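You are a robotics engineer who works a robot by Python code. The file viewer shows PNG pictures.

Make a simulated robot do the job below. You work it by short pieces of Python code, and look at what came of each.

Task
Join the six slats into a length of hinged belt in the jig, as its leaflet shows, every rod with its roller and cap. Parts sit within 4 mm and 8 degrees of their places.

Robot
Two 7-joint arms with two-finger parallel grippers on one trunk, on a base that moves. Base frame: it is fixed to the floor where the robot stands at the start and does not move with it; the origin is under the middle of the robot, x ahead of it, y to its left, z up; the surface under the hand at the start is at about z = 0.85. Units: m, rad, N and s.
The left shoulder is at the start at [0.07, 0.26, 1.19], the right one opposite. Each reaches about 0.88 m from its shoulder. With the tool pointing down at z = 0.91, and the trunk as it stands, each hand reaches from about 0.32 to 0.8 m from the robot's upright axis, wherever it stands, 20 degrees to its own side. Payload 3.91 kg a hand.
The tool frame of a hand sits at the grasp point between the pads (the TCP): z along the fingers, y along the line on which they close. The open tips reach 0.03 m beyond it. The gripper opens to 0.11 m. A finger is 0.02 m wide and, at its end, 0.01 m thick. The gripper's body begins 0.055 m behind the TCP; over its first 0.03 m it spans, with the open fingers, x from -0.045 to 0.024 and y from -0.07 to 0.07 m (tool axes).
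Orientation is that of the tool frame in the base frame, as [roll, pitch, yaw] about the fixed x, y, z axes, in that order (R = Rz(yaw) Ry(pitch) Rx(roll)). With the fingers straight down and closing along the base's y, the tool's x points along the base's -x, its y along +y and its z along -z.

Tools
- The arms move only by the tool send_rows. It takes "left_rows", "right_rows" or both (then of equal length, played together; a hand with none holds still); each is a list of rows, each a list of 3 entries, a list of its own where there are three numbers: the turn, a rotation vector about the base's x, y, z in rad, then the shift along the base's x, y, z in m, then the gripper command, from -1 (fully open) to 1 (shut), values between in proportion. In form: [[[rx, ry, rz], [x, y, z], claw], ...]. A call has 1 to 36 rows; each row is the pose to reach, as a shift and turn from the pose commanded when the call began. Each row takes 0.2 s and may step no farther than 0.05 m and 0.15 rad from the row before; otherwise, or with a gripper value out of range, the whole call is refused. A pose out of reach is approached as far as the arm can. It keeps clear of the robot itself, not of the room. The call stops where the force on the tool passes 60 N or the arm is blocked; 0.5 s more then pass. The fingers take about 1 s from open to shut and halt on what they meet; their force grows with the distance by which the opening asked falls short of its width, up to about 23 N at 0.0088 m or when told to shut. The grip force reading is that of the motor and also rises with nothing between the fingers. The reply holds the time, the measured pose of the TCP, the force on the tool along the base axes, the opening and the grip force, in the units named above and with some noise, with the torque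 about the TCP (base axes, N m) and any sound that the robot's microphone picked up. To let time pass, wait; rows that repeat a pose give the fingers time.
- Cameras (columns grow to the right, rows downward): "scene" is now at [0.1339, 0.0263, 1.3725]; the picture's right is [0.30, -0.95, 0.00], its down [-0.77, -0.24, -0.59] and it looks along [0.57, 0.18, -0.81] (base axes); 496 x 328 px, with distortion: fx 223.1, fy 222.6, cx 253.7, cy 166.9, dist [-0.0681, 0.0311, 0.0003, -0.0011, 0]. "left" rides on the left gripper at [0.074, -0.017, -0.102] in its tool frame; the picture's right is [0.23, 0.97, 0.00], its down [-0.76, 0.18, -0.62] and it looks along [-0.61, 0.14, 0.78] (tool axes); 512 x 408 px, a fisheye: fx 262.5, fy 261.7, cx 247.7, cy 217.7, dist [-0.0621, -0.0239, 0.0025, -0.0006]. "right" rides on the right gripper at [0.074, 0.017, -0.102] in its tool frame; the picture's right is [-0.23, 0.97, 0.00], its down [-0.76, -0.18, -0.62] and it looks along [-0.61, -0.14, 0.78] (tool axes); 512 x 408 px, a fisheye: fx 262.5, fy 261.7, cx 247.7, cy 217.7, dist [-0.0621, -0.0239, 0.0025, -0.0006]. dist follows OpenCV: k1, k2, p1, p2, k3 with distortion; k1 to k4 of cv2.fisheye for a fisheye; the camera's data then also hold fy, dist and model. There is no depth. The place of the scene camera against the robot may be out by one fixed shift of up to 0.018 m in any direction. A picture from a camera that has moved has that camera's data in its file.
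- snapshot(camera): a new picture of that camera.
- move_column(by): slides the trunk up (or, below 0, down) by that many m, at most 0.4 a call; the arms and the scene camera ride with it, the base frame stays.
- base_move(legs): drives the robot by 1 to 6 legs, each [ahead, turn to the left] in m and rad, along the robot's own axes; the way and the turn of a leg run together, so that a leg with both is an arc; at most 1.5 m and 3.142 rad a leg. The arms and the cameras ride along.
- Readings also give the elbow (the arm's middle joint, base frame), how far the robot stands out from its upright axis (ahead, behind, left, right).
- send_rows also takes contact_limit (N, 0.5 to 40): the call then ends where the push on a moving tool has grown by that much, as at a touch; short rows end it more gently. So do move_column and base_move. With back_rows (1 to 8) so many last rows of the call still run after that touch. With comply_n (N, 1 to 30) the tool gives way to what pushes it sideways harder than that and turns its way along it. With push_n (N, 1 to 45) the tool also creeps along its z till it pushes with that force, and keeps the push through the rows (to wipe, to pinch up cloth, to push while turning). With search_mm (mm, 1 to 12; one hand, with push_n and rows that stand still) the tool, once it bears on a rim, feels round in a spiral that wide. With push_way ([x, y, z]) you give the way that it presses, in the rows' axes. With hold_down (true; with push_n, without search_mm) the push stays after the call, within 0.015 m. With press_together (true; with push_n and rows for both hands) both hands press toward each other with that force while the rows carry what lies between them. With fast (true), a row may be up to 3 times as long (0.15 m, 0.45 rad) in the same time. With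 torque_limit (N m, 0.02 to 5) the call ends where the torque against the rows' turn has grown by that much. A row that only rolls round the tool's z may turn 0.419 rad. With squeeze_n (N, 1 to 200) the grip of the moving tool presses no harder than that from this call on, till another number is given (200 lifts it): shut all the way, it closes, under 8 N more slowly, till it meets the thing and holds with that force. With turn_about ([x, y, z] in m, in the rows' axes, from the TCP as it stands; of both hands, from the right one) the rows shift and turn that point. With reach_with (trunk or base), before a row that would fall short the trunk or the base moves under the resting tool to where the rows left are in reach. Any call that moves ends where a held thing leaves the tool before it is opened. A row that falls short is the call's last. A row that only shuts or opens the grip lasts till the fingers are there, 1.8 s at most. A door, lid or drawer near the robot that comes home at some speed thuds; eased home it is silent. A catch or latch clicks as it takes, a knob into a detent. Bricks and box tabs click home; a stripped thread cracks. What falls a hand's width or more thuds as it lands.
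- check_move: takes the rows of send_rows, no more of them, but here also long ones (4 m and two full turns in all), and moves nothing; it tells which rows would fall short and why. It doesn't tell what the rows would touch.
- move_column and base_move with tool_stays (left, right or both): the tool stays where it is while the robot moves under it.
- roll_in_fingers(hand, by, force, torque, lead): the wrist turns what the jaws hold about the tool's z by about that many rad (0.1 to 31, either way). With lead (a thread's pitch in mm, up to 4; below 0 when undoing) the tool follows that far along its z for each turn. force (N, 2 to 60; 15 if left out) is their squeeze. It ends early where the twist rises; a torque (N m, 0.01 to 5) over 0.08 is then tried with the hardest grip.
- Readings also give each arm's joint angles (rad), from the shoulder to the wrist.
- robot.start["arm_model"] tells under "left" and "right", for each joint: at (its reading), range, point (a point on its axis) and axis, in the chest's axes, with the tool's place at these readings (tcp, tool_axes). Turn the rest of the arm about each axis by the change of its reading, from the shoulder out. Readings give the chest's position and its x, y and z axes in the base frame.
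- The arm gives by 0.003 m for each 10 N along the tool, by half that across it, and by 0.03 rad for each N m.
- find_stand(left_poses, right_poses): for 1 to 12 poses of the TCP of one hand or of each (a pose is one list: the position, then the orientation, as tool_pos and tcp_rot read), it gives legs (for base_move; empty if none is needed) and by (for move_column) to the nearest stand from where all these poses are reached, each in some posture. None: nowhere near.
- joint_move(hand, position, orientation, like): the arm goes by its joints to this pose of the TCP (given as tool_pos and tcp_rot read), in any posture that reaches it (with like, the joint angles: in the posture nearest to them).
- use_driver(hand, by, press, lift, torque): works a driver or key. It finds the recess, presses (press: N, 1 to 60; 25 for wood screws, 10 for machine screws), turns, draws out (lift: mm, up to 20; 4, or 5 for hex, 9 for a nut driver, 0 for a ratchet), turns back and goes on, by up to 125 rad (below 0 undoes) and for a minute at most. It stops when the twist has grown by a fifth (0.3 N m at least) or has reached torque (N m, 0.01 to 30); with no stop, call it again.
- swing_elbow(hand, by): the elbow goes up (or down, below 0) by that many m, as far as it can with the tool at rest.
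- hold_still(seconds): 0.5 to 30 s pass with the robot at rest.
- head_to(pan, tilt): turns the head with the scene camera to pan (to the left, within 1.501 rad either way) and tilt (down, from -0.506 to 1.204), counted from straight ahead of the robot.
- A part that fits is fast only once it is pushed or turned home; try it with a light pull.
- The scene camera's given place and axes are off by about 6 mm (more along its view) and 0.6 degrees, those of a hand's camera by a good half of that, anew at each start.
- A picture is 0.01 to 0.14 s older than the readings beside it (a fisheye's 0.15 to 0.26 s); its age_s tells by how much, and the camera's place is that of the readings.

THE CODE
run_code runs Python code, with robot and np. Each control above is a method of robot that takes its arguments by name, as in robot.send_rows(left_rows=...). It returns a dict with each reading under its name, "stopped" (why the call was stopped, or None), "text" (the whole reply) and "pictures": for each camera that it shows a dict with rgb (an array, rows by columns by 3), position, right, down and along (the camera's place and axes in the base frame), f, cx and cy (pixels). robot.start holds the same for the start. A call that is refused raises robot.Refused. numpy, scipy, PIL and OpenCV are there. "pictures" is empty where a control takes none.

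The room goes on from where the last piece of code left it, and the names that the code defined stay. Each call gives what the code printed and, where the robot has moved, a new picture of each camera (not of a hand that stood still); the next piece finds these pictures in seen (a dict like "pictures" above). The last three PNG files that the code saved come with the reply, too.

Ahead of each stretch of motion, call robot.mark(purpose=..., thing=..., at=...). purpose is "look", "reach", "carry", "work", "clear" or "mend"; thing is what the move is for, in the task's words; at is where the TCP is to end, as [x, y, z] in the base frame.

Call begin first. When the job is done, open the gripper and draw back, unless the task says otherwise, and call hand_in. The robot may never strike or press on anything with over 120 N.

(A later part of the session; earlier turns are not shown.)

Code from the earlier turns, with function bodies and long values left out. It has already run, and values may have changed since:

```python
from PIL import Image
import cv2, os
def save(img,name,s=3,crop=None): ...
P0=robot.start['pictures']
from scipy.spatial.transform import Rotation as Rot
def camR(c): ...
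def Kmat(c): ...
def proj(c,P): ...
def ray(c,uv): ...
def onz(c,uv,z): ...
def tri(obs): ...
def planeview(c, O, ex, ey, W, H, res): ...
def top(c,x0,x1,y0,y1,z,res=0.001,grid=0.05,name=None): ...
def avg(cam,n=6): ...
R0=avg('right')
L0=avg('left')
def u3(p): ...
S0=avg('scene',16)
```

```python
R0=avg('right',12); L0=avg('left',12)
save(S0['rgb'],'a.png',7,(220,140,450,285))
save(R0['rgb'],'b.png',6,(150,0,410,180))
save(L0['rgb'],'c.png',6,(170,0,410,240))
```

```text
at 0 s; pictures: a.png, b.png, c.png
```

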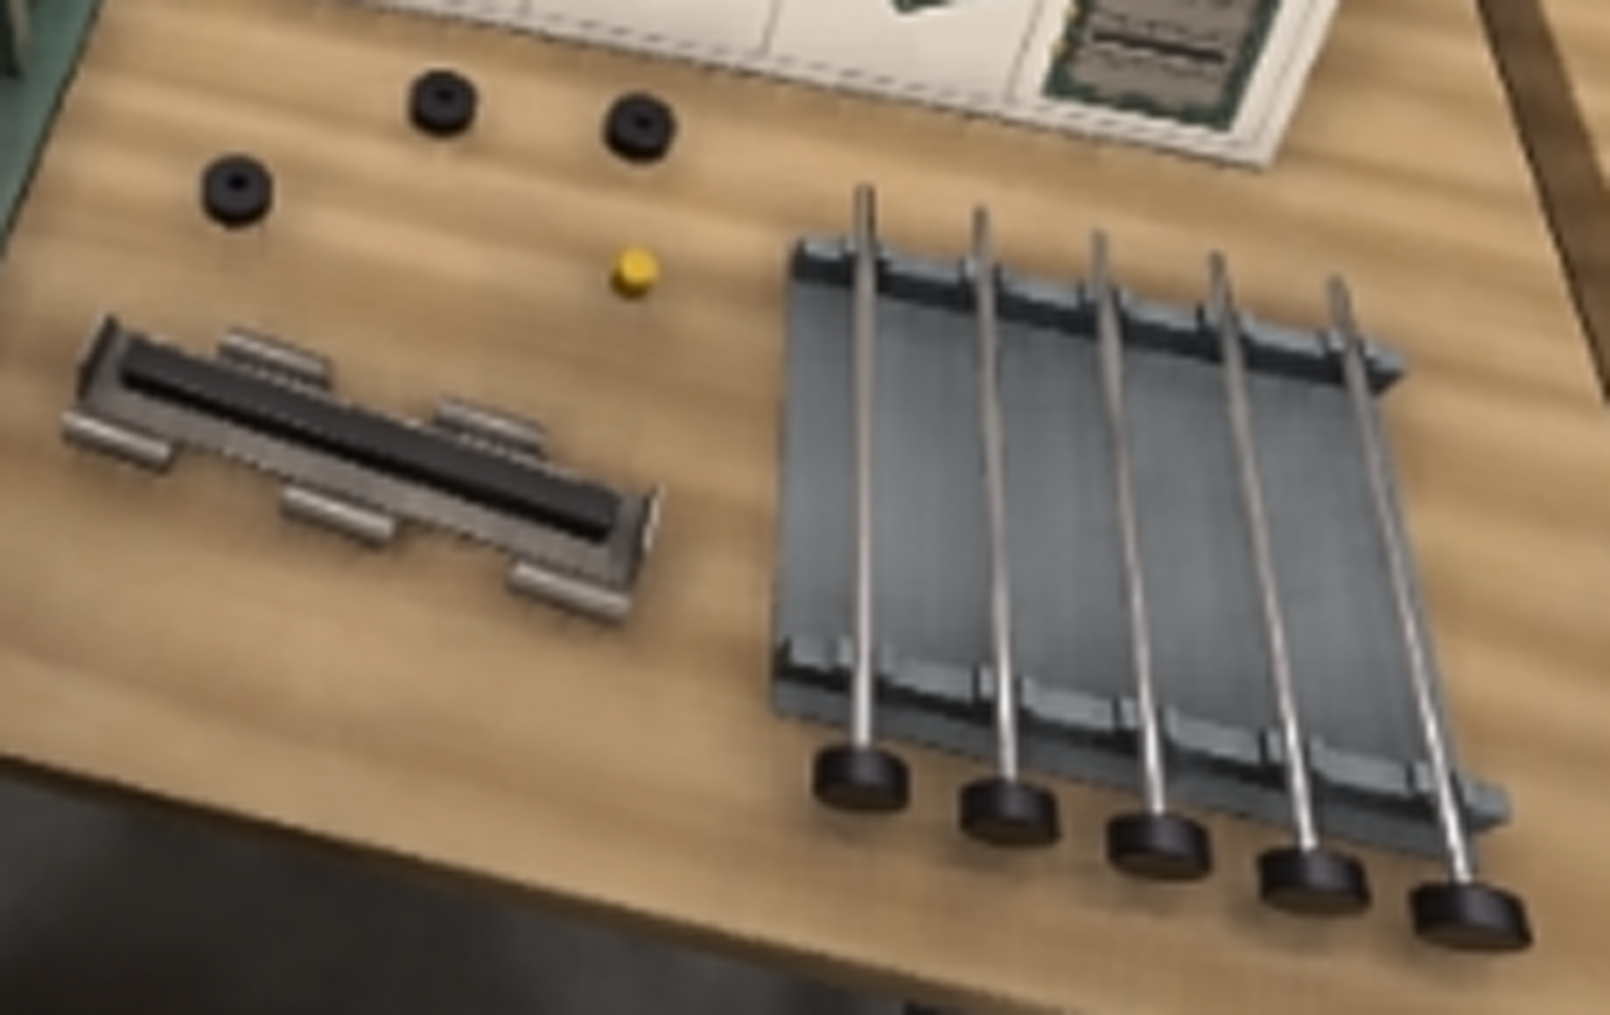

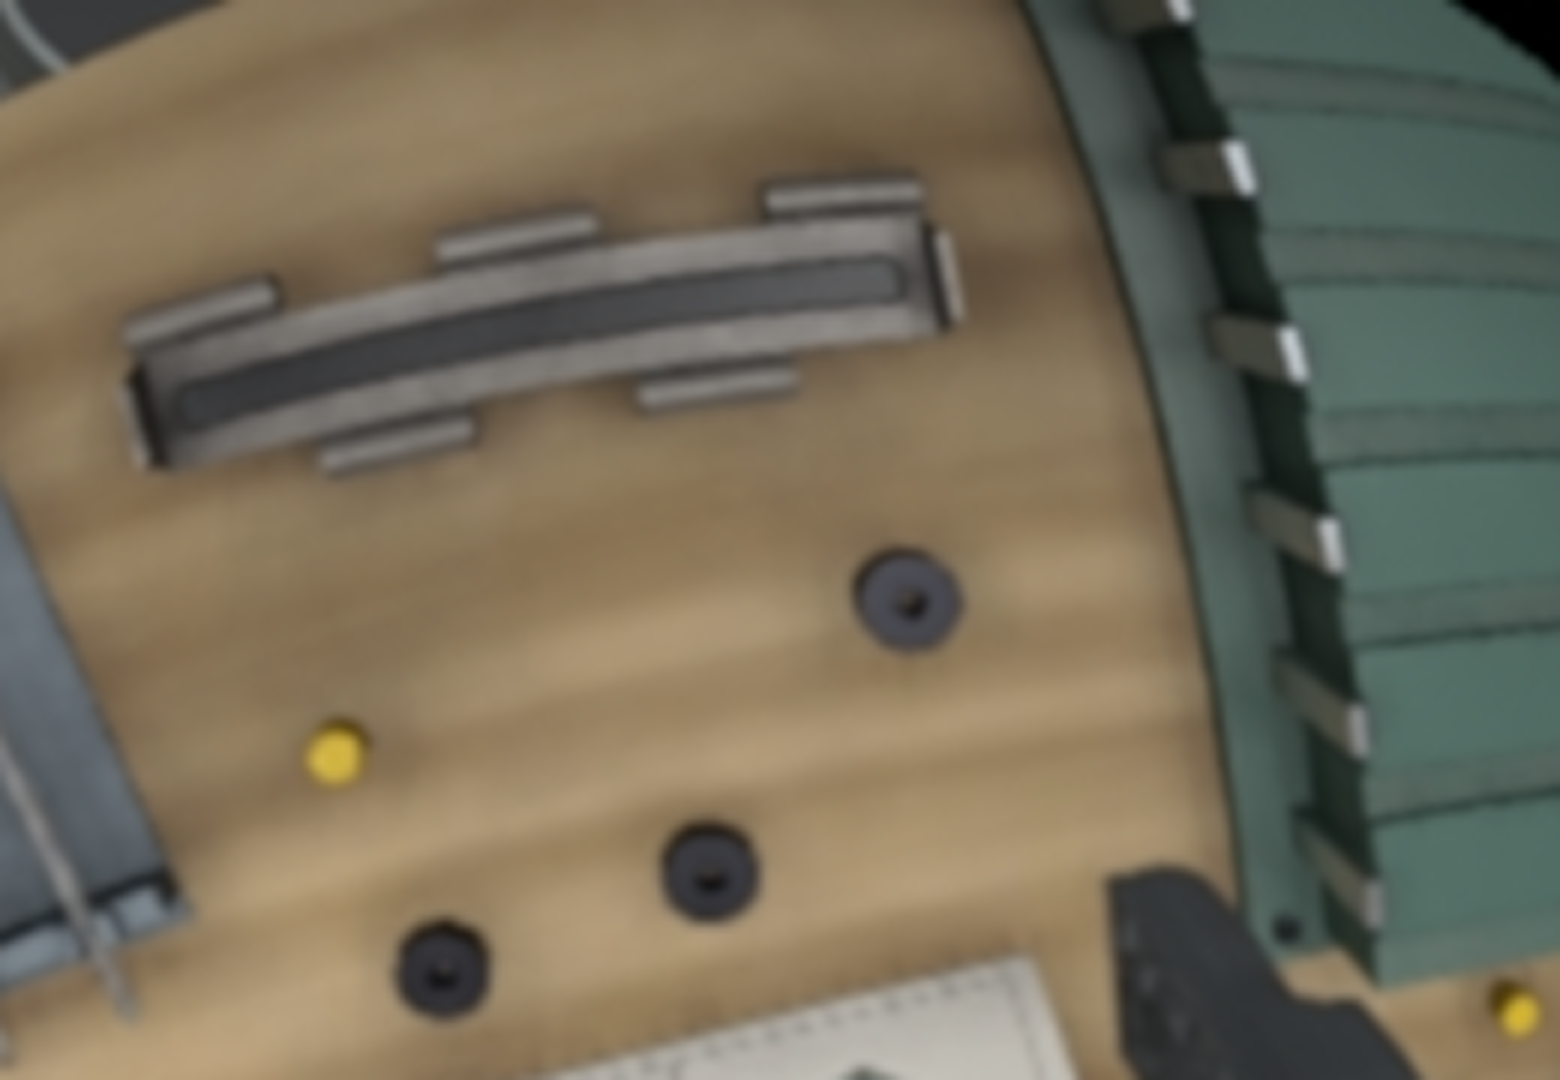

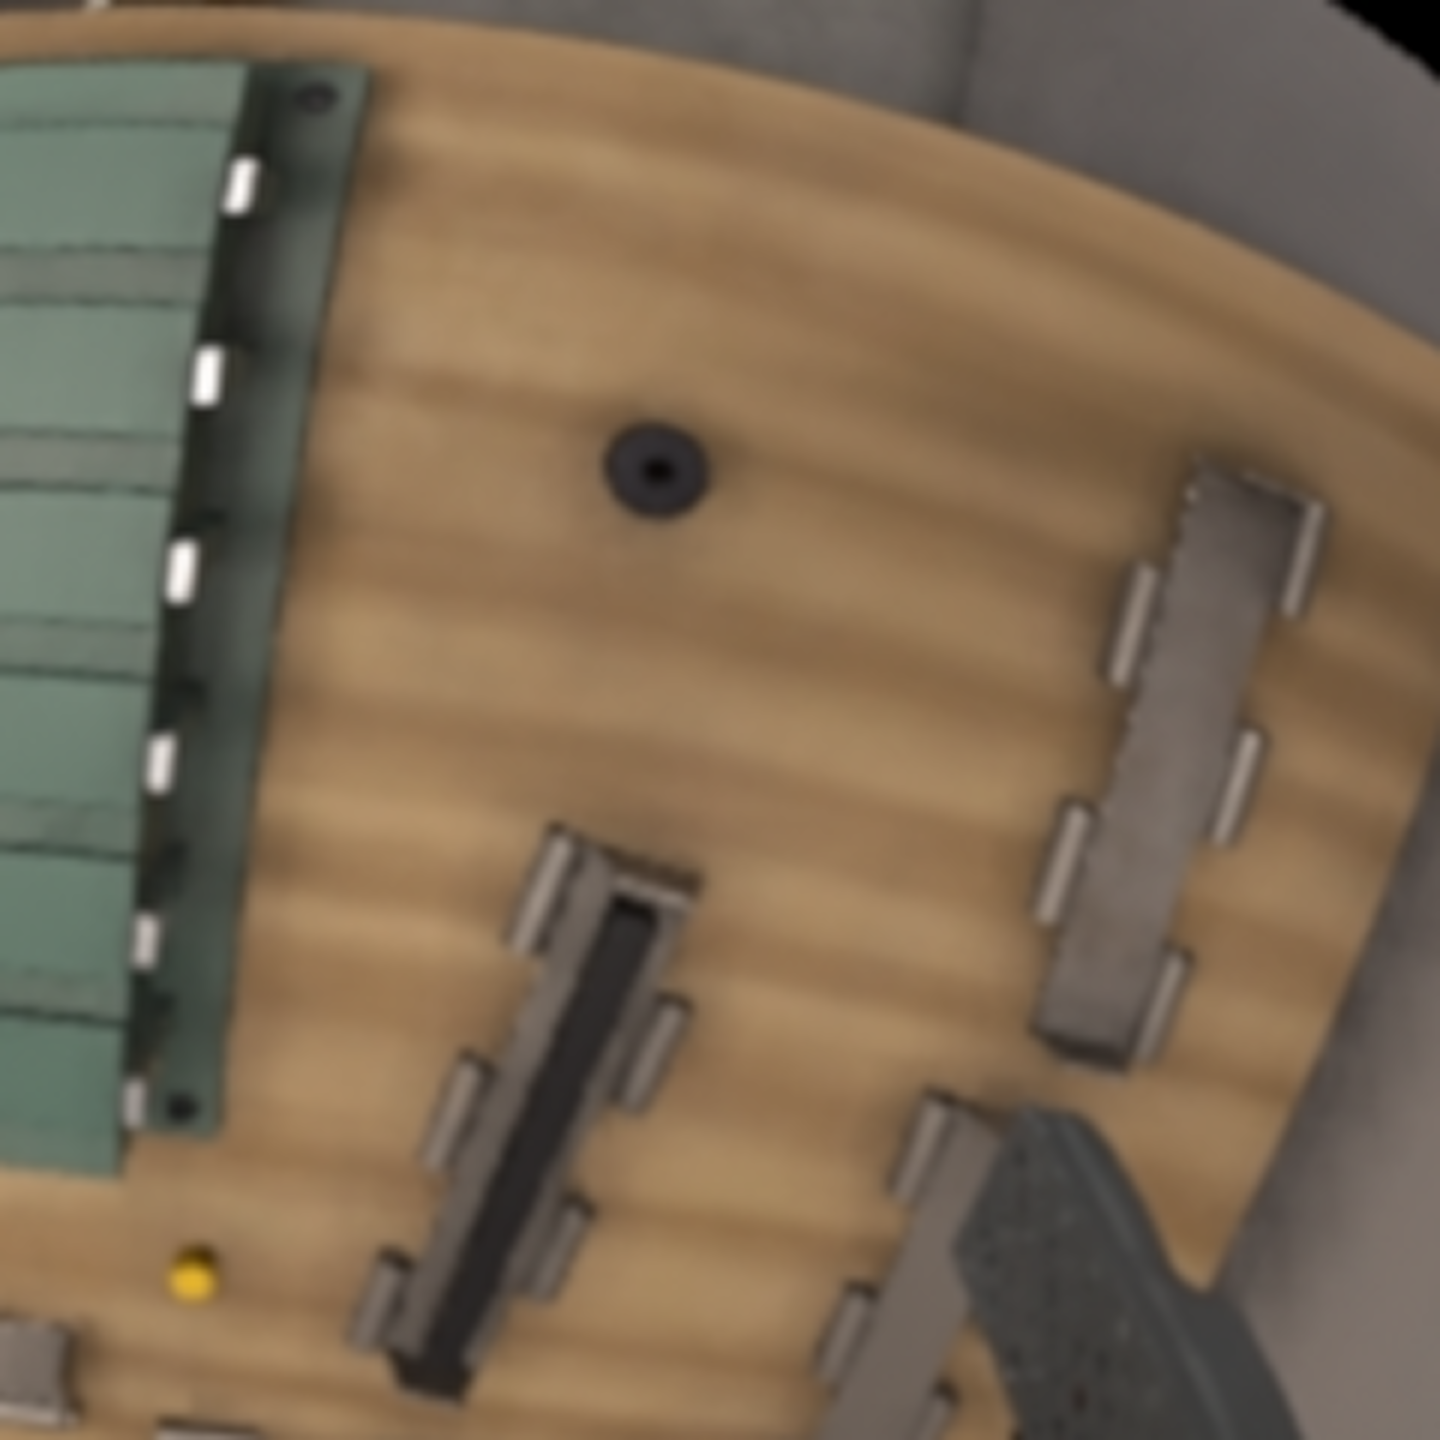

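```python
from scipy.optimize import least_squares
from scipy.spatial.transform import Slerp
np.set_printoptions(precision=4,suppress=True,linewidth=160)
AM=robot.start['arm_model']
ST=dict(robot.start)
def Rz(a): return Rot.from_euler('z',a,degrees=True).as_matrix()
def Ry(a): return Rot.from_euler('y',a,degrees=True).as_matrix()
def Rx(a): return Rot.from_euler('x',a,degrees=True).as_matrix()
RD=np.diag([-1.,1,-1])
def down(yaw=0,tilt=0,side=0):
    # yaw about z; tilt: fingers lean away from the camera side (forward at yaw 0); side: lean to +y at yaw 0
    return Rz(yaw)@Rx(side)@Ry(-tilt)@RD
def pose(h,st=None):
    st=st or ST
    return np.array(st[h+'_tool_pos'],float),Rot.from_euler('xyz',st[h+'_tcp_rot']).as_matrix()
def rpy(R): return Rot.from_matrix(R).as_euler('xyz')
def fk(h,q,chest=None):
    m=AM[h]; R=np.eye(3); t=np.zeros(3); pts=[]
    for i in range(7):
        p=np.array(m['point'][i]); a=np.array(m['axis'][i]); a=a/np.linalg.norm(a)
        pts.append(R@p+t)
        Ri=Rot.from_rotvec(a*(q[i]-m['at'][i])).as_matrix()
        t=t+R@(p-Ri@p); R=R@Ri
    P=R@np.array(m['tcp'])+t; Rt=R@np.array(m['tool_axes']).T
    c=np.array(ST['chest position']) if chest is None else np.array(chest)
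    A=np.array(ST['chest axes']).T
    return A@P+c,A@Rt,np.array(pts)@A.T+c
def ik(h,P,R,q0=None,chest=None,margin=0.05):
    m=AM[h]; lo,hi=np.array(m['range']).T; lo=lo+margin; hi=hi-margin
    q0=np.array(ST[h+'_joint angles'] if q0 is None else q0); q0c=np.clip(q0,lo+1e-4,hi-1e-4)
    def f(q):
        p,r,_=fk(h,q,chest)
        return np.r_[(p-P)*100,Rot.from_matrix(r@R.T).as_rotvec()*20,(q-q0)*0.1]
    s=least_squares(f,q0c,bounds=(lo,hi))
    e=f(s.x); return s.x,np.linalg.norm(e[:3])/100,np.linalg.norm(e[3:6])/20
def claw(w): return float(np.clip(1-2*w/0.11,-1,1))
CL={'left':-1.0,'right':-1.0}
def plan(h,wps,v=0.04,w=0.13,rnd=0.04,p0=None,R0=None,c0=None,n=None,ease=True):
    # wps: list of (pos,R or None,claw or None). Rounded corners, eased ends. Returns list of (p,R,c)
    if p0 is None: p0,R0=pose(h)
    c=CL[h] if c0 is None else c0
    Ps=[p0];Rs=[R0];Cs=[c]
    for wp in wps:
        p,R,cc=(list(wp)+[None,None])[:3]
        Ps.append(Ps[-1] if p is None else np.array(p,float)); Rs.append(Rs[-1] if R is None else R); Cs.append(Cs[-1] if cc is None else cc)
    T=[0]
    for i in range(len(Ps)-1):
        d=np.linalg.norm(Ps[i+1]-Ps[i])/v; a=Rot.from_matrix(Rs[i+1]@Rs[i].T).magnitude()/w
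        T.append(T[-1]+max(d,a,0.05))
    T=np.array(T); N=max(200,int(T[-1]*40)); s=np.linspace(0,T[-1],N)
    Ps=np.array(Ps); PP=np.stack([np.interp(s,T,Ps[:,k]) for k in range(3)],1); CC=np.interp(s,T,Cs)
    Q=Slerp(T,Rot.from_matrix(np.array(Rs)))(s).as_quat()
    for i in range(1,N):
        if Q[i]@Q[i-1]<0: Q[i]=-Q[i]
    k=int(rnd/v/(s[1]-s[0]))
    if k>0 and len(T)>2:
        k=min(k,N-2)
        def sm(A):
            B=np.r_[2*A[0]-A[k:0:-1],A,2*A[-1]-A[-2:-k-2:-1]]; ker=np.ones(2*k+1)/(2*k+1)
            return np.stack([np.convolve(B[:,j],ker,'valid') for j in range(A.shape[1])],1)
        PP=sm(PP); Q=sm(Q)
    nn=n or max(1,int(np.ceil(T[-1]+(1.5 if ease else 0))))
    u=np.arange(nn*20)/20+0.025
    ramp=min(1.5,nn/2)
    vel=np.minimum(1,np.minimum(u,nn-u)/ramp) if ease else np.ones_like(u)
    cs=np.cumsum(vel)[19::20]; cs=cs/cs[-1]*T[-1]
    out=[]
    for t in cs:
        p=np.array([np.interp(t,s,PP[:,j]) for j in range(3)]); q=np.array([np.interp(t,s,Q[:,j]) for j in range(4)])
        out.append((p,Rot.from_quat(q).as_matrix(),float(np.interp(t,s,CC))))
    return out
def torows(traj,p0,R0):
    return [[Rot.from_matrix(R@R0.T).as_rotvec().tolist(),(p-p0).tolist(),float(np.clip(c,-1,1))] for p,R,c in traj]
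LOG=[]
def upd(r):
    global LAST
    LAST=r
    for k,v in r.items():
        if k not in('pictures','text'): ST[k]=v
    LOG.append({k:v for k,v in r.items() if k!='pictures'})
def rep(h):
    p,R=pose(h)
    print(h,'p',p,'rpy',np.degrees(rpy(R)).round(1),'F',ST[h+'_contact_force'],'T',ST[h+'_wrist_torque'],'w',ST[h+'_grip_width'],'gf',ST[h+'_finger_force'])
def both(L,R_,**kw):
    a=plan('left',L,**kw) if L else None; b=plan('right',R_,**kw) if R_ else None
    if a and b and len(a)!=len(b):
        n=max(len(a),len(b)); a=plan('left',L,n=n,**kw); b=plan('right',R_,n=n,**kw)
    return a,b
def check(L=None,R_=None,**kw):
    a,b=both(L,R_,**kw); d={}
    if a: d['left_rows']=torows(a,*pose('left'))
    if b: d['right_rows']=torows(b,*pose('right'))
    for k in d:
        if len(d[k])>36:
            idx=np.linspace(0,len(d[k])-1,36).round().astype(int); d[k]=[d[k][i] for i in idx]
    r=robot.check_move(**d); print(len(a or b),'rows:',r['text'][:900]); return r
print(fk('left',ST['left_joint angles'])[2])
for nm,h,P,R in [('A','left',[0.39,0.72,0.885],down(0)),('B','left',[0.63,0.72,0.885],down(0)),('C','left',[0.73,0.56,0.885],down(90)),('D','left',[0.71,0.33,0.885],down(90)),('E','left',[0.57,0.56,0.89],down(0)),('rol','left',[0.67,0.79,0.885],down(45,40))]:
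    print(nm,ik(h,np.array(P),R))
print(robot.check_move(left_rows=[[[0,0,0],[0.0,0.22,-0.2],-1]]))
```

```text
[[0.0692 0.1867 1.1903]
 [0.0692 0.2591 1.1902]
 [0.0801 0.3379 1.2713]
 [0.1363 0.5178 1.4599]
 [0.3591 0.4548 1.4247]
 [0.3884 0.4977 1.3672]
 [0.3884 0.4977 1.3122]]
A (array([-0.8341,  2.0224, -0.0153,  1.3038, -0.7428,  0.5015,  1.7279]), np.float64(7.129870450216605e-06), np.float64(2.487922255438932e-05))
B (array([-1.1019,  2.3865, -0.0877,  1.059 , -0.1853,  0.6072,  2.2591]), np.float64(0.07370631064646947), np.float64(0.2504261512614439))
C (array([-1.1019,  2.3559,  0.5884,  1.0708, -0.8935,  0.4897,  2.952 ]), np.float64(0.14293176081412443), np.float64(0.6153228845165705))
D (array([-1.1019,  2.5156,  0.7441,  1.2151, -1.0169,  0.5855,  2.952 ]), np.float64(0.16478255782065498), np.float64(0.8305302314385546))
E (array([-1.1019,  2.5156,  0.0421,  1.2938, -0.3626,  0.615 ,  2.3628]), np.float64(0.006676383302782413), np.float64(0.026783625317457906))
rol (array([-1.1019,  2.2812, -0.0056,  1.1376, -0.1563, -0.0114,  2.8945]), np.float64(0.08886864102465697), np.float64(0.10013700041864582))
{'stopped': None, 'text': 'every row is in reach', 'every row is in reach': '', 'pictures': {}}
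at 0 s; pictures: scene
```

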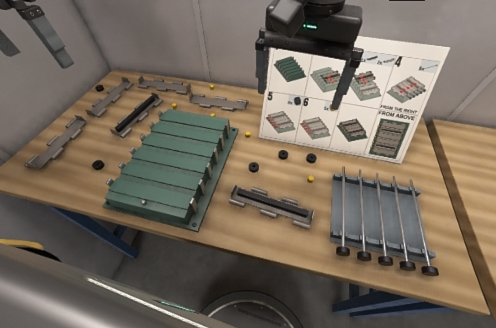

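```python
import time
def rodm(a,t):
    K=np.array([[0,-a[2],a[1]],[a[2],0,-a[0]],[-a[1],a[0],0]]); return np.eye(3)+np.sin(t)*K+(1-np.cos(t))*K@K
AMn={h:dict(p=np.array(AM[h]['point']),a=np.array(AM[h]['axis'])/np.linalg.norm(AM[h]['axis'],axis=1)[:,None],at=np.array(AM[h]['at']),tcp=np.array(AM[h]['tcp']),T=np.array(AM[h]['tool_axes']).T,rng=np.array(AM[h]['range'])) for h in AM}
def fkj(h,q):
    m=AMn[h]; R=np.eye(3); t=np.zeros(3); pts=[];axs=[]
    for i in range(7):
        p=m['p'][i]; pts.append(R@p+t); axs.append(R@m['a'][i])
        Ri=rodm(m['a'][i],q[i]-m['at'][i]); t=t+R@(p-Ri@p); R=R@Ri
    P=R@m['tcp']+t; pts=np.array(pts); axs=np.array(axs)
    return P,R@m['T'],np.r_[np.cross(axs,P-pts).T,axs.T],pts
def logR(R):
    v=np.array([R[2,1]-R[1,2],R[0,2]-R[2,0],R[1,0]-R[0,1]])/2; s=np.linalg.norm(v); c=(np.trace(R)-1)/2
    return v/max(s,1e-12)*np.arctan2(s,c)
def ik2(h,P,R,q0,chest=None,it=60,margin=0.04,center=0.0):
    c=np.array(ST['chest position']) if chest is None else np.array(chest)
    A=np.array(ST['chest axes']).T if chest is None else np.eye(3)
    P=A.T@(np.array(P)-c); R=A.T@R
    lo,hi=AMn[h]['rng'].T; lo=lo+margin; hi=hi-margin; q=np.clip(np.array(q0,float),lo,hi)
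    W=np.array([1,1,1,.25,.25,.25])
    for k in range(it):
        p,r,J,pts=fkj(h,q); e=np.r_[P-p,logR(R@r.T)]*W; J=J*W[:,None]
        if np.linalg.norm(e)<1e-4 and (center==0 or k>6): break
        free=np.ones(7,bool)
        for _ in range(3):
            Jf=J*free; Ji=Jf.T@np.linalg.inv(Jf@Jf.T+1e-4*np.eye(6)); dq=Ji@e
            if center and k<6:
                z=(q-(lo+hi)/2)/((hi-lo)/2); dq=dq+(np.eye(7)-Ji@Jf)@(-center*z**5*free)
            bl=((q<=lo)&(dq<0))|((q>=hi)&(dq>0))
            if not bl.any(): break
            free&=~bl
        dq*=min(1,0.3/max(np.abs(dq).max(),1e-9)); q=np.clip(q+dq,lo,hi)
    p,r,J,pts=fkj(h,q)
    return q,np.linalg.norm(P-p),np.linalg.norm(logR(R@r.T)),pts@A.T+c
rng=np.random.default_rng(0)
def multi(h,P,R,chest=None,n=20):
    lo,hi=AMn[h]['rng'].T; out=[]
    for i in range(n):
        q,e,a,pts=ik2(h,P,R,rng.uniform(lo,hi),chest,center=0.3)
        out.append((e+a*.25,q,pts[3],np.min(np.minimum(q-lo,hi-q))))
    ok=[o for o in out if o[0]<1e-3]
    return sorted(ok,key=lambda o:-o[3]) or [min(out,key=lambda o:o[0])]
t=time.time()
for ch in ([0,0,1.19],[0.07,0,1.19],[0.07,0,1.10]):
  print(ch)
  for nm,P,R in [('A',[0.395,0.72,0.885],down(0)),('B',[0.63,0.72,0.885],down(0)),('C',[0.745,0.565,0.885],down(90)),('D',[0.715,0.32,0.885],down(90)),('E',[0.575,0.56,0.89],down(0)),('p1',[0.305,0.32,0.93],down(90)),('p1',[0.305,0.32,0.93],down(-90)),('p6',[0.56,0.33,0.93],down(-90))]:
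    o=multi('left',P,R,ch,12); print(nm,len(o),'err %.3f'%o[0][0],o[0][1].round(2),o[0][2].round(2),'%.2f'%o[0][3])
print(time.time()-t)
```

```text
[0, 0, 1.19]
A 2 err 0.000 [ 1.57  1.35 -1.74  1.08 -1.42  0.08  1.31] [0.18 0.62 1.18] 0.05
B 1 err 0.056 [ 1.31  0.7   0.17  0.07 -0.01 -1.43 -0.68] [0.35 0.51 1.15] 0.04
C 1 err 0.067 [ 1.36  0.44  0.09  0.07 -0.   -1.42  1.15] [0.41 0.42 1.15] 0.04
D 2 err 0.000 [ 1.04  0.08 -0.02  0.79  0.22 -1.83  1.3 ] [0.41 0.29 1.03] 0.17
E 3 err 0.000 [ 1.8   0.8  -2.36  1.04 -1.09  0.45  1.86] [0.35 0.52 1.23] 0.20
p1 1 err 0.046 [ 2.18 -0.19  2.53  2.47  0.59 -0.05 -1.91] [0.39 0.21 1.38] 0.04
p1 1 err 0.046 [ 2.18 -0.19  2.53  2.47  0.59 -0.05  1.23] [0.39 0.21 1.38] 0.04
p6 4 err 0.000 [ 1.74  0.68 -1.87  1.57 -1.39  0.13  0.88] [0.38 0.48 1.24] 0.08
[0.07, 0, 1.19]
A 2 err 0.000 [1.82 0.62 1.96 1.43 1.06 0.27 2.63] [0.42 0.5  1.25] 0.38
B 3 err 0.000 [ 1.07  0.72  0.37  0.44 -0.3  -1.65 -0.49] [0.4  0.52 1.08] 0.36
C 3 err 0.000 [ 1.21  0.43  0.15  0.36  0.14 -1.6   0.98] [0.47 0.42 1.1 ] 0.33
D 3 err 0.000 [ 1.63 -0.23  1.92  1.01  1.31  0.23 -0.8 ] [0.51 0.2  1.2 ] 0.15
E 2 err 0.000 [-1.08  2.22  0.47  1.46 -0.89  0.36  2.07] [0.36 0.55 1.28] 0.07
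p1 1 err 0.117 [-0.84  2.53  0.11  2.47 -0.47 -0.01 -1.87] [0.39 0.48 1.38] 0.04
p1 1 err 0.117 [-0.84  2.53  0.11  2.47 -0.47 -0.01  1.27] [0.39 0.48 1.38] 0.04
p6 5 err 0.000 [ 1.81  0.8  -1.93  1.92 -1.34  0.09  1.1 ] [0.42 0.51 1.25] 0.13
[0.07, 0, 1.1]
A 7 err 0.000 [2.12 0.58 1.89 1.52 0.95 0.48 2.53] [0.4  0.49 1.25] 0.47
B 1 err 0.000 [ 1.37  0.68  0.04  0.26  0.73 -1.71 -1.4 ] [0.43 0.5  1.07] 0.22
C 4 err 0.000 [ 1.42  0.4   0.    0.22  0.61 -1.67  0.56] [0.49 0.41 1.08] 0.19
D 3 err 0.000 [ 1.91 -0.2   2.23  1.16  1.15  0.53 -0.97] [0.5  0.21 1.21] 0.21
E 4 err 0.000 [-0.83  2.28  0.33  1.5  -0.97  0.49  2.07] [0.35 0.54 1.25] 0.29
p1 1 err 0.131 [-0.42  2.53  0.14  2.47 -0.6   0.43 -1.84] [0.29 0.47 1.37] 0.04
p1 1 err 0.130 [ 2.55 -0.09  2.53  2.47  0.39  0.41  1.15] [0.37 0.24 1.4 ] 0.04
p6 4 err 0.000 [-1.01  2.39  1.03  1.95 -1.3   0.32  1.13] [0.4  0.5  1.24] 0.14
13.278695821762085
at 0 s; pictures: none, as the robot has not moved
```

```python
for ch in ([0,0,1.19],[0,0,1.27]):
  print(ch)
  for nm,P,R in [('F',[0.385,0.05,0.89],down(0)),('F-90',[0.385,0.05,0.89],down(-90)),('F90',[0.385,0.05,0.89],down(90)),('p2-90',[0.355,0.32,0.94],down(-90)),('p2 90',[0.355,0.32,0.94],down(90)),('rod',[0.33,-0.13,0.91],down(0)),('rodin',[0.33,0.2,0.93],down(-90)),('rodin5',[0.54,0.2,0.93],down(-90))]:
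    o=multi('right',P,R,ch,14)
    for oo in o[:3]: print(nm,len(o),'err %.3f'%oo[0],oo[1].round(2),oo[2].round(2),'%.2f'%oo[3])
```

```text
[0, 0, 1.19]
F 4 err 0.000 [ 1.89 -0.24 -2.08  1.85 -0.92  0.15 -2.65] [ 0.42 -0.14  1.29] 0.16
F 4 err 0.000 [ 1.94 -0.27 -2.14  1.86 -0.84  0.17 -2.63] [ 0.41 -0.13  1.3 ] 0.13
F 4 err 0.000 [ 2.03 -0.33 -2.25  1.87 -0.68  0.2  -2.58] [ 0.39 -0.12  1.33] 0.08
F-90 1 err 0.000 [ 1.79 -0.2  -1.95  1.83 -1.11  0.1  -1.13] [ 0.43 -0.16  1.26] 0.21
F90 1 err 0.000 [ 1.98 -0.3  -2.19  1.87 -0.76  0.19  2.11] [ 0.4  -0.13  1.32] 0.11
p2-90 1 err 0.188 [ 1.43 -0.36 -1.4   1.44 -1.43 -0.18 -1.39] [ 0.41 -0.1   1.15] 0.04
p2 90 1 err 0.189 [ 1.43 -0.36 -1.4   1.44 -1.43 -0.18  1.75] [ 0.41 -0.1   1.15] 0.04
rod 1 err 0.000 [ 2.19 -0.08 -2.53  2.43 -0.45 -0.15 -2.62] [ 0.39 -0.21  1.39] 0.04
rodin 1 err 0.072 [ 1.58 -0.36 -1.56  1.61 -1.43 -0.   -1.17] [ 0.41 -0.1   1.19] 0.04
rodin5 1 err 0.087 [ 1.57 -0.36 -1.54  0.92 -1.43 -0.04 -1.86] [ 0.41 -0.1   1.19] 0.04
[0, 0, 1.27]
F 1 err 0.000 [ 1.61 -0.23 -2.06  1.72 -1.07 -0.03 -2.78] [ 0.43 -0.15  1.27] 0.18
F-90 1 err 0.000 [ 1.81 -0.36 -2.34  1.76 -0.7   0.08 -1.07] [ 0.41 -0.11  1.33] 0.04
F90 3 err 0.000 [ 1.54 -0.19 -1.97  1.7  -1.19 -0.08  1.89] [ 0.44 -0.16  1.25] 0.21
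F90 3 err 0.000 [ 1.4  -0.15 -1.79  1.67 -1.39 -0.18  1.82] [ 0.43 -0.17  1.2 ] 0.07
F90 3 err 0.000 [ 1.38 -0.15 -1.76  1.66 -1.43 -0.2   1.81] [ 0.43 -0.17  1.2 ] 0.04
p2-90 1 err 0.186 [ 1.18 -0.36 -1.4   1.36 -1.43 -0.43 -1.56] [ 0.39 -0.1   1.14] 0.04
p2 90 1 err 0.186 [ 1.17 -0.36 -1.39  1.35 -1.43 -0.43  1.56] [ 0.39 -0.1   1.14] 0.04
rod 1 err 0.000 [ 1.57  0.22 -2.02  2.32 -1.23 -0.3  -2.66] [ 0.44 -0.32  1.26] 0.19
rodin 1 err 0.072 [ 1.36 -0.36 -1.63  1.51 -1.43 -0.21 -1.29] [ 0.4 -0.1  1.2] 0.04
rodin5 1 err 0.111 [ 1.49 -0.36 -1.88  0.91 -1.25  0.19 -1.85] [ 0.41 -0.1   1.23] 0.04
at 0 s; pictures: none, as the robot has not moved
```

```python
def best(h,P,R,seed,ch):
    res=[]
    for q7 in (-2,0,2):
        s=np.array(seed,float); s[6]=q7
        q,e,a,pts=ik2(h,P,R,s,ch,center=0.4); lo,hi=AMn[h]['rng'].T
        res.append((round(e+a*.25,3),-np.min(np.minimum(q-lo,hi-q)),q,pts[3]))
    return min(res,key=lambda r:r[:2])
SN=[1.8,0.6,-2.0,1.6,-1.0,0.2,0]; SF=[-0.7,2.3,0.4,1.6,-0.9,0.4,0]
poses=[('A',[0.395,0.72,0.885],down(180)),('Bt',[0.63,0.72,0.885],down(180,-20)),('Bw',[0.525,0.72,0.895],down(-90)),('Cw',[0.735,0.46,0.895],down(180,-20)),('D',[0.715,0.32,0.885],down(-90)),('E',[0.575,0.56,0.89],down(180)),('F',[0.385,0.05,0.89],down(90)),('p1',[0.305,0.32,0.93],down(-90)),('p1w',[0.305,0.425,0.94],down(0,-20)),('p2',[0.355,0.32,0.93],down(-90)),('p3',[0.41,0.32,0.93],down(-90)),('p6',[0.56,0.33,0.93],down(-90)),
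('r1 45',[0.33,0.46,0.92],down(-90,45)),('r5 45',[0.535,0.47,0.92],down(-90,45)),('r1 70',[0.33,0.47,0.91],down(90,-70)),('r5 70',[0.535,0.47,0.91],down(90,-70)),('rolfar',[0.655,0.775,0.88],down(-135,-45)),('rolR',[0.545,-0.01,0.88],down(150,-45))]
for nm,P,R in poses:
    s=nm.ljust(7)
    for z in (1.12,1.19,1.30):
        for sd in (SN,SF):
            b=best('left',P,R,sd,[0,0,z]); s+=' | %s %.3f m%.2f'%('N' if sd is SN else 'F',b[0],-b[1])
    print(s, best('left',P,R,SN,[0,0,1.19])[2].round(2))
```

```text
A       | N 0.000 m0.04 | F 0.000 m0.50 | N 0.000 m0.18 | F 0.000 m0.31 | N 0.000 m0.44 | F 0.041 m0.04 [ 1.88  1.32 -2.22  1.14 -1.29  0.21 -1.75]
Bt      | N 0.010 m0.04 | F 0.037 m0.04 | N 0.006 m0.04 | F 0.082 m0.04 | N 0.051 m0.04 | F 0.171 m0.04 [ 1.48  0.76 -2.53  0.24 -0.49  0.94 -1.31]
Bw      | N 0.025 m0.04 | F 0.000 m0.04 | N 0.013 m0.04 | F 0.034 m0.04 | N 0.018 m0.04 | F 0.125 m0.04 [ 1.65  0.82 -2.53  0.46 -1.08  0.81 -0.17]
Cw      | N 0.000 m0.44 | F 0.053 m0.04 | N 0.000 m0.49 | F 0.092 m0.04 | N 0.000 m0.30 | F 0.179 m0.04 [ 1.61  0.54 -2.07  0.69 -0.92  0.3  -1.25]
D       | N 0.013 m0.04 | F 0.145 m0.04 | N 0.012 m0.04 | F 0.176 m0.04 | N 0.034 m0.04 | F 0.243 m0.04 [ 1.63  0.14 -2.53  0.52 -1.    0.83  0.62]
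E       | N 0.000 m0.17 | F 0.000 m0.09 | N 0.000 m0.27 | F 0.013 m0.04 | N 0.000 m0.41 | F 0.106 m0.04 [ 1.75  0.82 -2.21  1.   -1.2   0.37 -1.36]
F       | N 0.000 m0.36 | F 0.185 m0.04 | N 0.000 m0.36 | F 0.224 m0.04 | N 0.000 m0.38 | F 0.281 m0.04 [ 1.8   0.05 -2.    2.1  -1.1  -0.   -1.15]
p1      | N 0.060 m0.04 | F 0.058 m0.04 | N 0.049 m0.04 | F 0.047 m0.04 | N 0.000 m0.05 | F 0.037 m0.04 [ 2.17  0.79 -2.53  2.47 -0.93 -0.01  1.45]
p1w     | N 0.000 m0.04 | F 0.000 m0.21 | N 0.000 m0.04 | F 0.000 m0.24 | N 0.000 m0.13 | F 0.000 m0.04 [ 2.1   1.12 -2.29  2.27 -1.43  0.33  2.61]
p2      | N 0.006 m0.04 | F 0.004 m0.04 | N 0.000 m0.04 | F 0.000 m0.05 | N 0.000 m0.21 | F 0.033 m0.04 [ 1.94  0.9  -2.07  2.47 -1.27 -0.02  1.51]
p3      | N 0.000 m0.18 | F 0.000 m0.18 | N 0.000 m0.21 | F 0.000 m0.13 | N 0.000 m0.30 | F 0.039 m0.04 [ 1.92  0.85 -2.07  2.26 -1.25  0.04  1.35]
p6      | N 0.000 m0.21 | F 0.000 m0.04 | N 0.000 m0.26 | F 0.020 m0.04 | N 0.000 m0.37 | F 0.097 m0.04 [ 1.87  0.64 -2.11  1.61 -1.21  0.23  0.94]
r1 45   | N 0.000 m0.14 | F 0.000 m0.04 | N 0.000 m0.37 | F 0.000 m0.30 | N 0.000 m0.71 | F 0.000 m0.07 [ 1.55  1.6  -1.79  1.88 -1.1   0.68  0.35]
r5 45   | N 0.000 m0.35 | F 0.000 m0.16 | N 0.000 m0.38 | F 0.016 m0.04 | N 0.000 m0.49 | F 0.100 m0.04 [ 1.72  1.   -2.18  1.12 -0.95  1.05  0.3 ]
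r1 70   | N 0.000 m0.06 | F 0.000 m0.04 | N 0.000 m0.06 | F 0.000 m0.37 | N 0.000 m0.24 | F 0.000 m0.04 [ 1.51  1.52 -2.06  1.6  -0.83  1.2  -2.94]
r5 70   | N 0.000 m0.38 | F 0.062 m0.04 | N 0.000 m0.43 | F 0.106 m0.04 | N 0.000 m0.24 | F 0.190 m0.04 [ 1.44  0.99 -2.1   0.89 -0.44  1.55 -2.57]
rolfar  | N 0.000 m0.65 | F 0.043 m0.04 | N 0.000 m0.52 | F 0.095 m0.04 | N 0.023 m0.05 | F 0.184 m0.04 [ 1.41  0.9  -1.92  0.56 -0.55 -0.1  -0.96]
rolR    | N 0.000 m0.51 | F 0.188 m0.04 | N 0.000 m0.62 | F 0.225 m0.04 | N 0.000 m0.69 | F 0.298 m0.04 [ 1.51  0.22 -1.9   1.89 -0.8  -0.85 -0.67]
at 0 s; pictures: none, as the robot has not moved
```

```python
def go(L=None,R_=None,show=True,v=0.04,w=0.13,rnd=0.04,ease=True,n=None,hold=0,**kw):
    a,b=both(L,R_,v=v,w=w,rnd=rnd,ease=ease) if n is None else ((plan('left',L,v=v,w=w,rnd=rnd,ease=ease,n=n) if L else None),(plan('right',R_,v=v,w=w,rnd=rnd,ease=ease,n=n) if R_ else None))
    if hold:
        a=a and a+[a[-1]]*hold; b=b and b+[b[-1]]*hold
    return play(a,b,show,**kw)
def play(a,b,show=True,**kw):
    N=len(a or b); base={'left':pose('left'),'right':pose('right')}
    nch=int(np.ceil(N/36)); edges=np.linspace(0,N,nch+1).round().astype(int)
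    for i0,i1 in zip(edges[:-1],edges[1:]):
        d={}
        for h,t in (('left',a),('right',b)):
            if t: d[h+'_rows']=torows(t[i0:i1],*base[h]); base[h]=t[i1-1][:2]
        r=robot.send_rows(**d,**kw); upd(r)
        for h,t in (('left',a),('right',b)):
            if t: CL[h]=t[i1-1][2]
        if r['stopped']: break
    if show:
        print('t',r['clock'],'rows',N,'stopped:',r['stopped'])
        extra=[l for l in r['text'].split('\n') if not l.startswith(('left_','right_','clock','trunk','robot x','stands','chest','head'))]
        if extra: print(' | '.join(extra))
        for h,t in (('left',a),('right',b)):
            if t: rep(h); p,R=pose(h); print('   err mm',((p-t[-1][0])*1000).round(1),'deg',np.degrees(logR(R@t[-1][1].T)).round(2),'q',np.round(ST[h+'_joint angles'],2),'chest z',ST['chest position'][2])
    return r
wr=[([0.44,-0.12,1.10],down(-90)),([0.42,-0.27,1.03],down(-179))]
check(R_=wr)
q1,e,a,pts=ik2('left',[0.385,0.05,1.03],down(-95),[1.8,0.05,-2.0,2.1,-1.1,0,2.0],center=0.3); print(q1,e,a)
q0=np.array(ST['left_joint angles'])
for t in np.linspace(0,1,9):
    p,R,pts=fk('left',q0+(q1-q0)*t); print(p.round(2),R[:,2].round(2),pts[3].round(2))
print(LAST['text'] if 'LAST' in globals() else robot.start['text'])
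```

```text
26 rows: every row is in reach
[ 2.1174  0.1232 -1.8396  2.1538 -1.1055  0.3466  1.9513] 1.6594625855867027e-07 7.637560906775327e-07
[0.39 0.5  1.18] [ 0.  0. -1.] [0.14 0.52 1.46]
[0.35 0.53 1.12] [ 0.11 -0.23 -0.97] [0.07 0.59 1.38]
[0.36 0.5  1.05] [ 0.17 -0.47 -0.87] [0.06 0.63 1.28]
[0.39 0.42 1.01] [ 0.14 -0.66 -0.74] [0.11 0.64 1.18]
[0.42 0.31 1.  ] [ 0.01 -0.76 -0.65] [0.2  0.61 1.13]
[0.43 0.19 1.02] [-0.15 -0.74 -0.65] [0.3  0.56 1.13]
[0.41 0.1  1.03] [-0.25 -0.59 -0.77] [0.38 0.48 1.19]
[0.39 0.05 1.04] [-0.21 -0.33 -0.92] [0.42 0.38 1.28]
[0.39 0.05 1.03] [-0.  0. -1.] [0.4  0.28 1.38]
clock: 0.0
left_tool_pos: [0.3896, 0.5005, 1.1773]
left_tcp_rot: [3.14, -0.001, 3.141]
left_contact_force: [-0.5, -0.7, 0.0]
left_wrist_torque: [0.01, -0.02, 0.04]
left_grip_width: 0.1098
left_finger_force: 0.1
left_joint angles: [-0.134, 2.374, 0.183, 1.908, -1.239, 0.735, 2.169]
left_elbow: [0.137, 0.5191, 1.458]
right_tool_pos: [0.4546, 0.0456, 1.1523]
right_tcp_rot: [3.141, 0.001, -3.141]
right_contact_force: [-0.1, 0.6, 0.7]
right_wrist_torque: [-0.02, -0.02, 0.0]
right_grip_width: 0.1102
right_finger_force: 0.2
right_joint angles: [2.339, -0.124, -1.881, 1.539, -1.168, 0.773, -3.009]
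right_elbow: [0.3431, -0.1852, 1.4394]
trunk travel left (down, up): [-0.7, 0.24]
robot x, y, heading: [-0.0006, -0.0023, 0.002]
stands out: [0.502, 0.284, 0.6, 0.323]
chest position: [-0.0006, -0.0008, 1.1902]
chest axes: [[1.0, 0.0, -0.0001], [0.0, 1.0, -0.0002], [0.0001, 0.0002, 1.0]]
head pan, tilt: [0.3, 0.935]
at 0 s; pictures: scene
```

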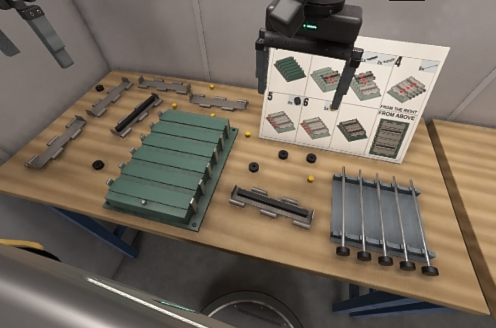

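```python
robot.mark(purpose='reach',thing='rods in the tray',at=[0.42,-0.27,1.03])
go(R_=wr,w=0.14)
S1=avg('scene',12); R1=avg('right',6)
save(S1['rgb'],'a.png',7,(250,25,460,170))
save(R1['rgb'],'b.png',3)
```

```text
t 5.3 rows 24 stopped: None
right joints allow a turn about the tool's z of: [2.967, -2.793]
right p [ 0.4219 -0.2691  1.0303] rpy [179.9  -0.1   0.8] F [0.1, -0.9, -0.8] T [-0.02, -0.01, -0.03] w 0.1102 gf 0.0
   err mm [1.9 0.9 0.3] deg [-0.09 -0.06 -0.2 ] q [ 2.19  0.7  -2.05  2.26 -1.23  0.32 -0.08] chest z 1.1907
at 5 s; pictures: scene, right, a.png, b.png
```

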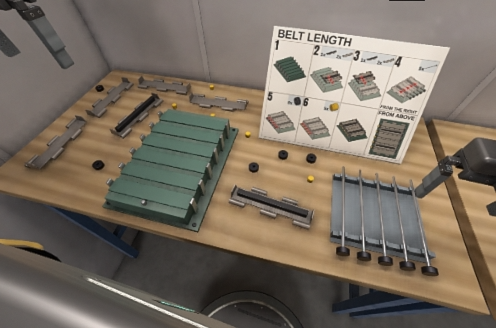

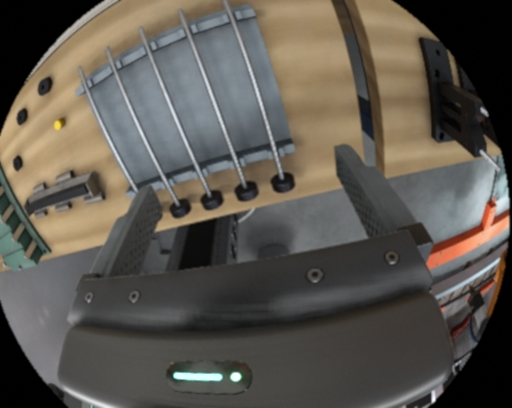

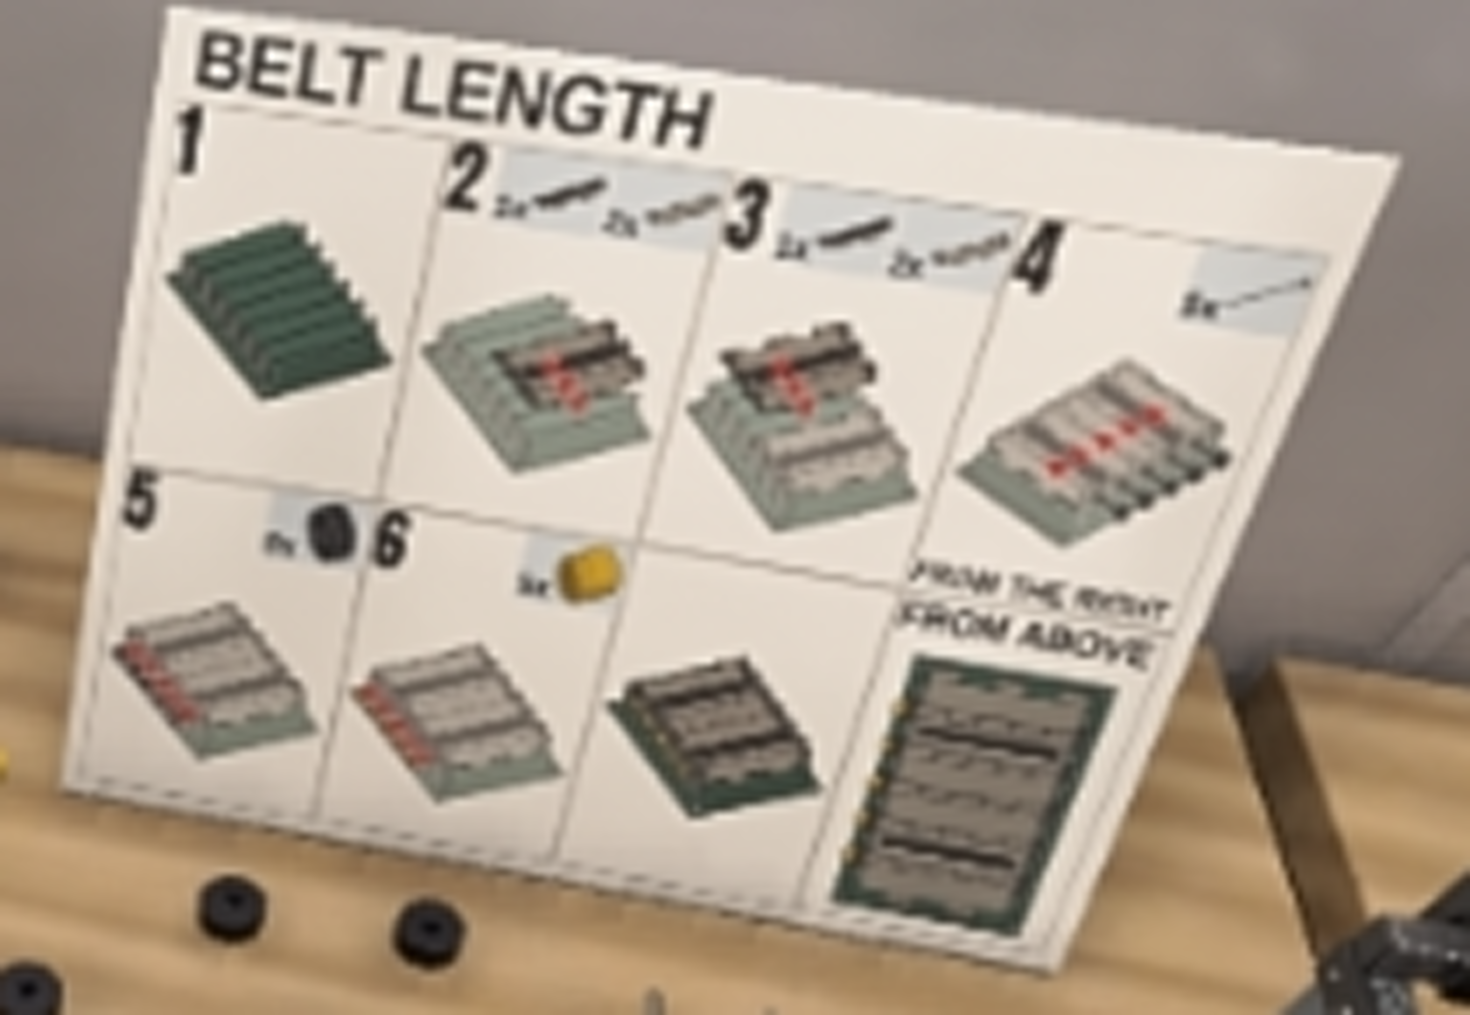

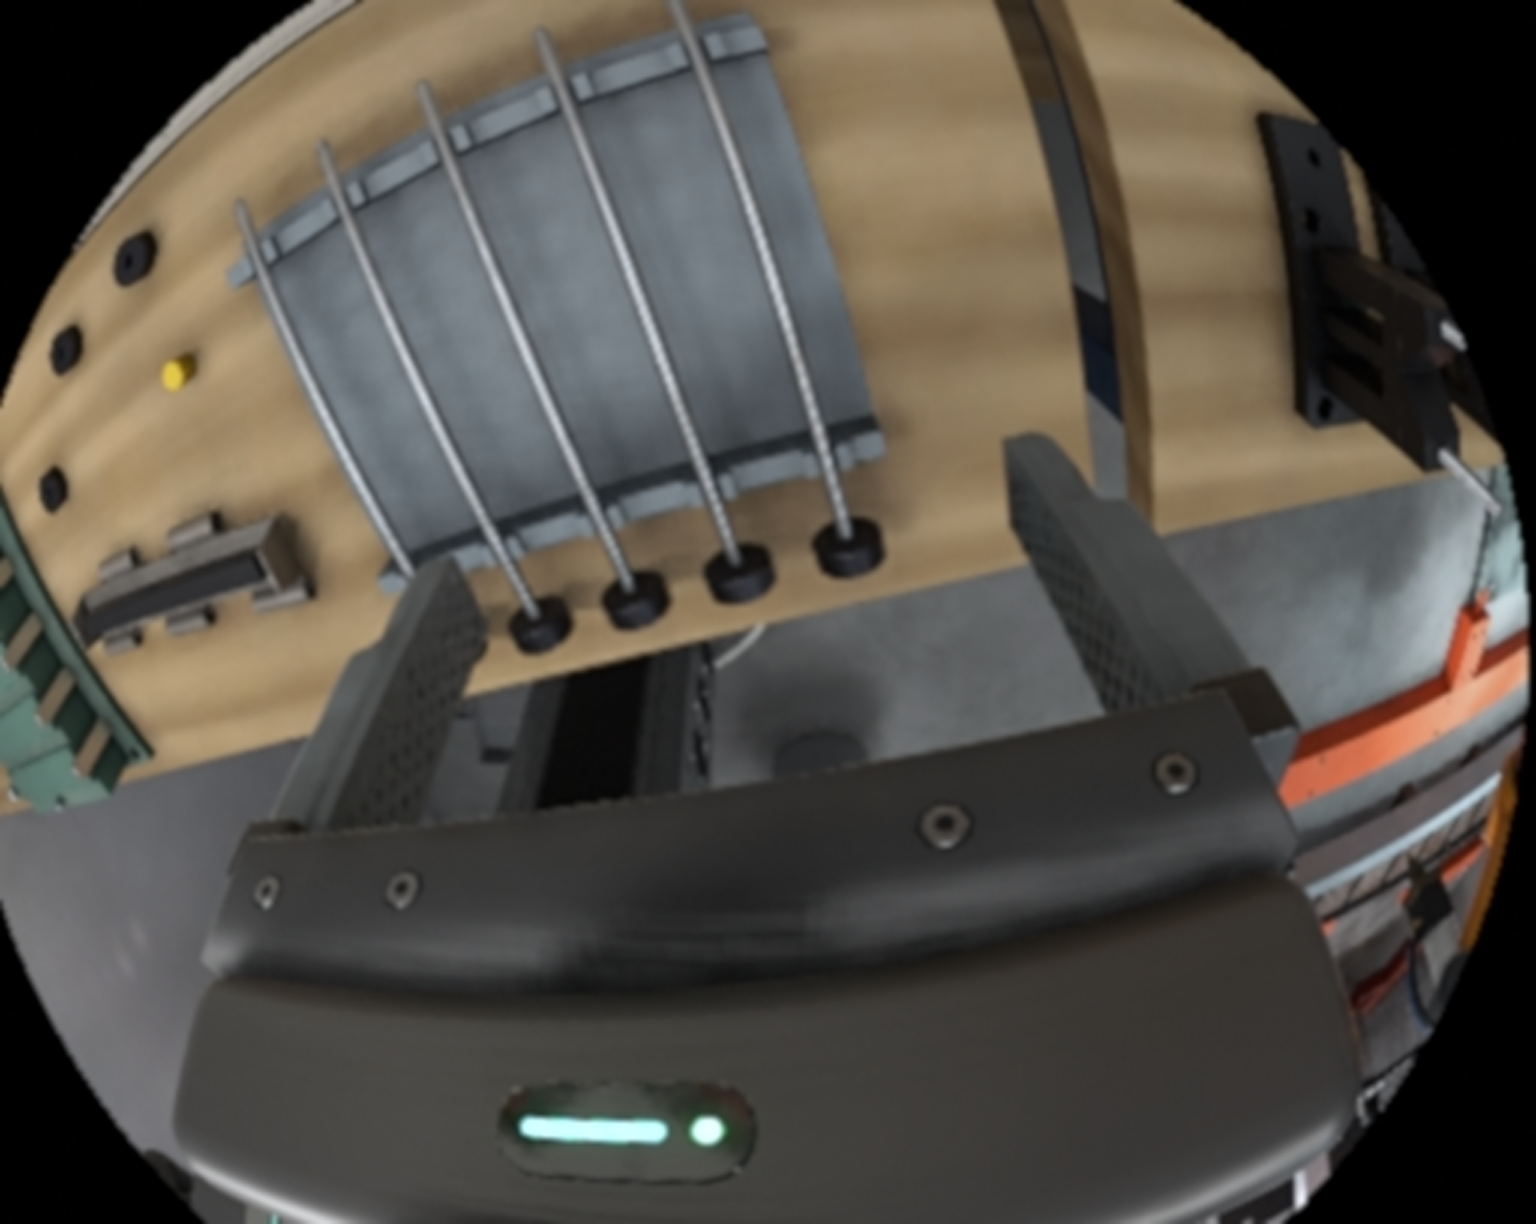

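```python
robot.mark(purpose='reach',thing='near cleat slat',at=[0.385,0.05,1.02])
r=robot.joint_move(hand='left',position=[0.385,0.05,1.02],orientation=rpy(down(-93)).tolist(),like=q1.tolist()); upd(r); print(r['text'])
s=robot.snapshot(camera='left'); print(s.keys())
L=[robot.snapshot(camera='left')['pictures']['left'] for _ in range(10)]
print(np.std([l['position'] for l in L],0)*1000,np.std([l['along'] for l in L],0)*1000)
L1=avg('left',8); save(L1['rgb'],'a.png',3)
```

```text
clock: 10.0
left_tool_pos: [0.3854, 0.0491, 1.0197]
left_tcp_rot: [-3.141, 0.002, 1.52]
left_contact_force: [0.0, 0.2, 0.0]
left_wrist_torque: [0.01, -0.01, -0.02]
left_grip_width: 0.1098
left_finger_force: 0.0
left_joint angles: [2.082, 0.12, -1.834, 2.157, -1.121, 0.314, 1.991]
left_elbow: [0.4068, 0.2746, 1.3657]
right_tool_pos: [0.4224, -0.2694, 1.0303]
right_tcp_rot: [-3.141, -0.001, 0.016]
right_contact_force: [0.0, 0.0, 0.7]
right_wrist_torque: [0.04, 0.02, 0.0]
right_grip_width: 0.1102
right_finger_force: 0.0
right_joint angles: [2.194, 0.696, -2.056, 2.258, -1.225, 0.321, -0.084]
right_elbow: [0.3272, -0.479, 1.3607]
trunk travel left (down, up): [-0.7, 0.24]
robot x, y, heading: [-0.0006, -0.0023, 0.002]
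stands out: [0.523, 0.284, 0.352, 0.56]
chest position: [-0.0004, -0.0012, 1.1905]
chest axes: [[1.0, 0.0, -0.0001], [0.0, 1.0, 0.0003], [0.0001, -0.0003, 1.0]]
head pan, tilt: [0.302, 0.935]
dict_keys(['stopped', 'text', 'taken', 'pictures'])
[0. 0. 0.] [0. 0. 0.]
at 10 s; pictures: scene, left, a.png
```

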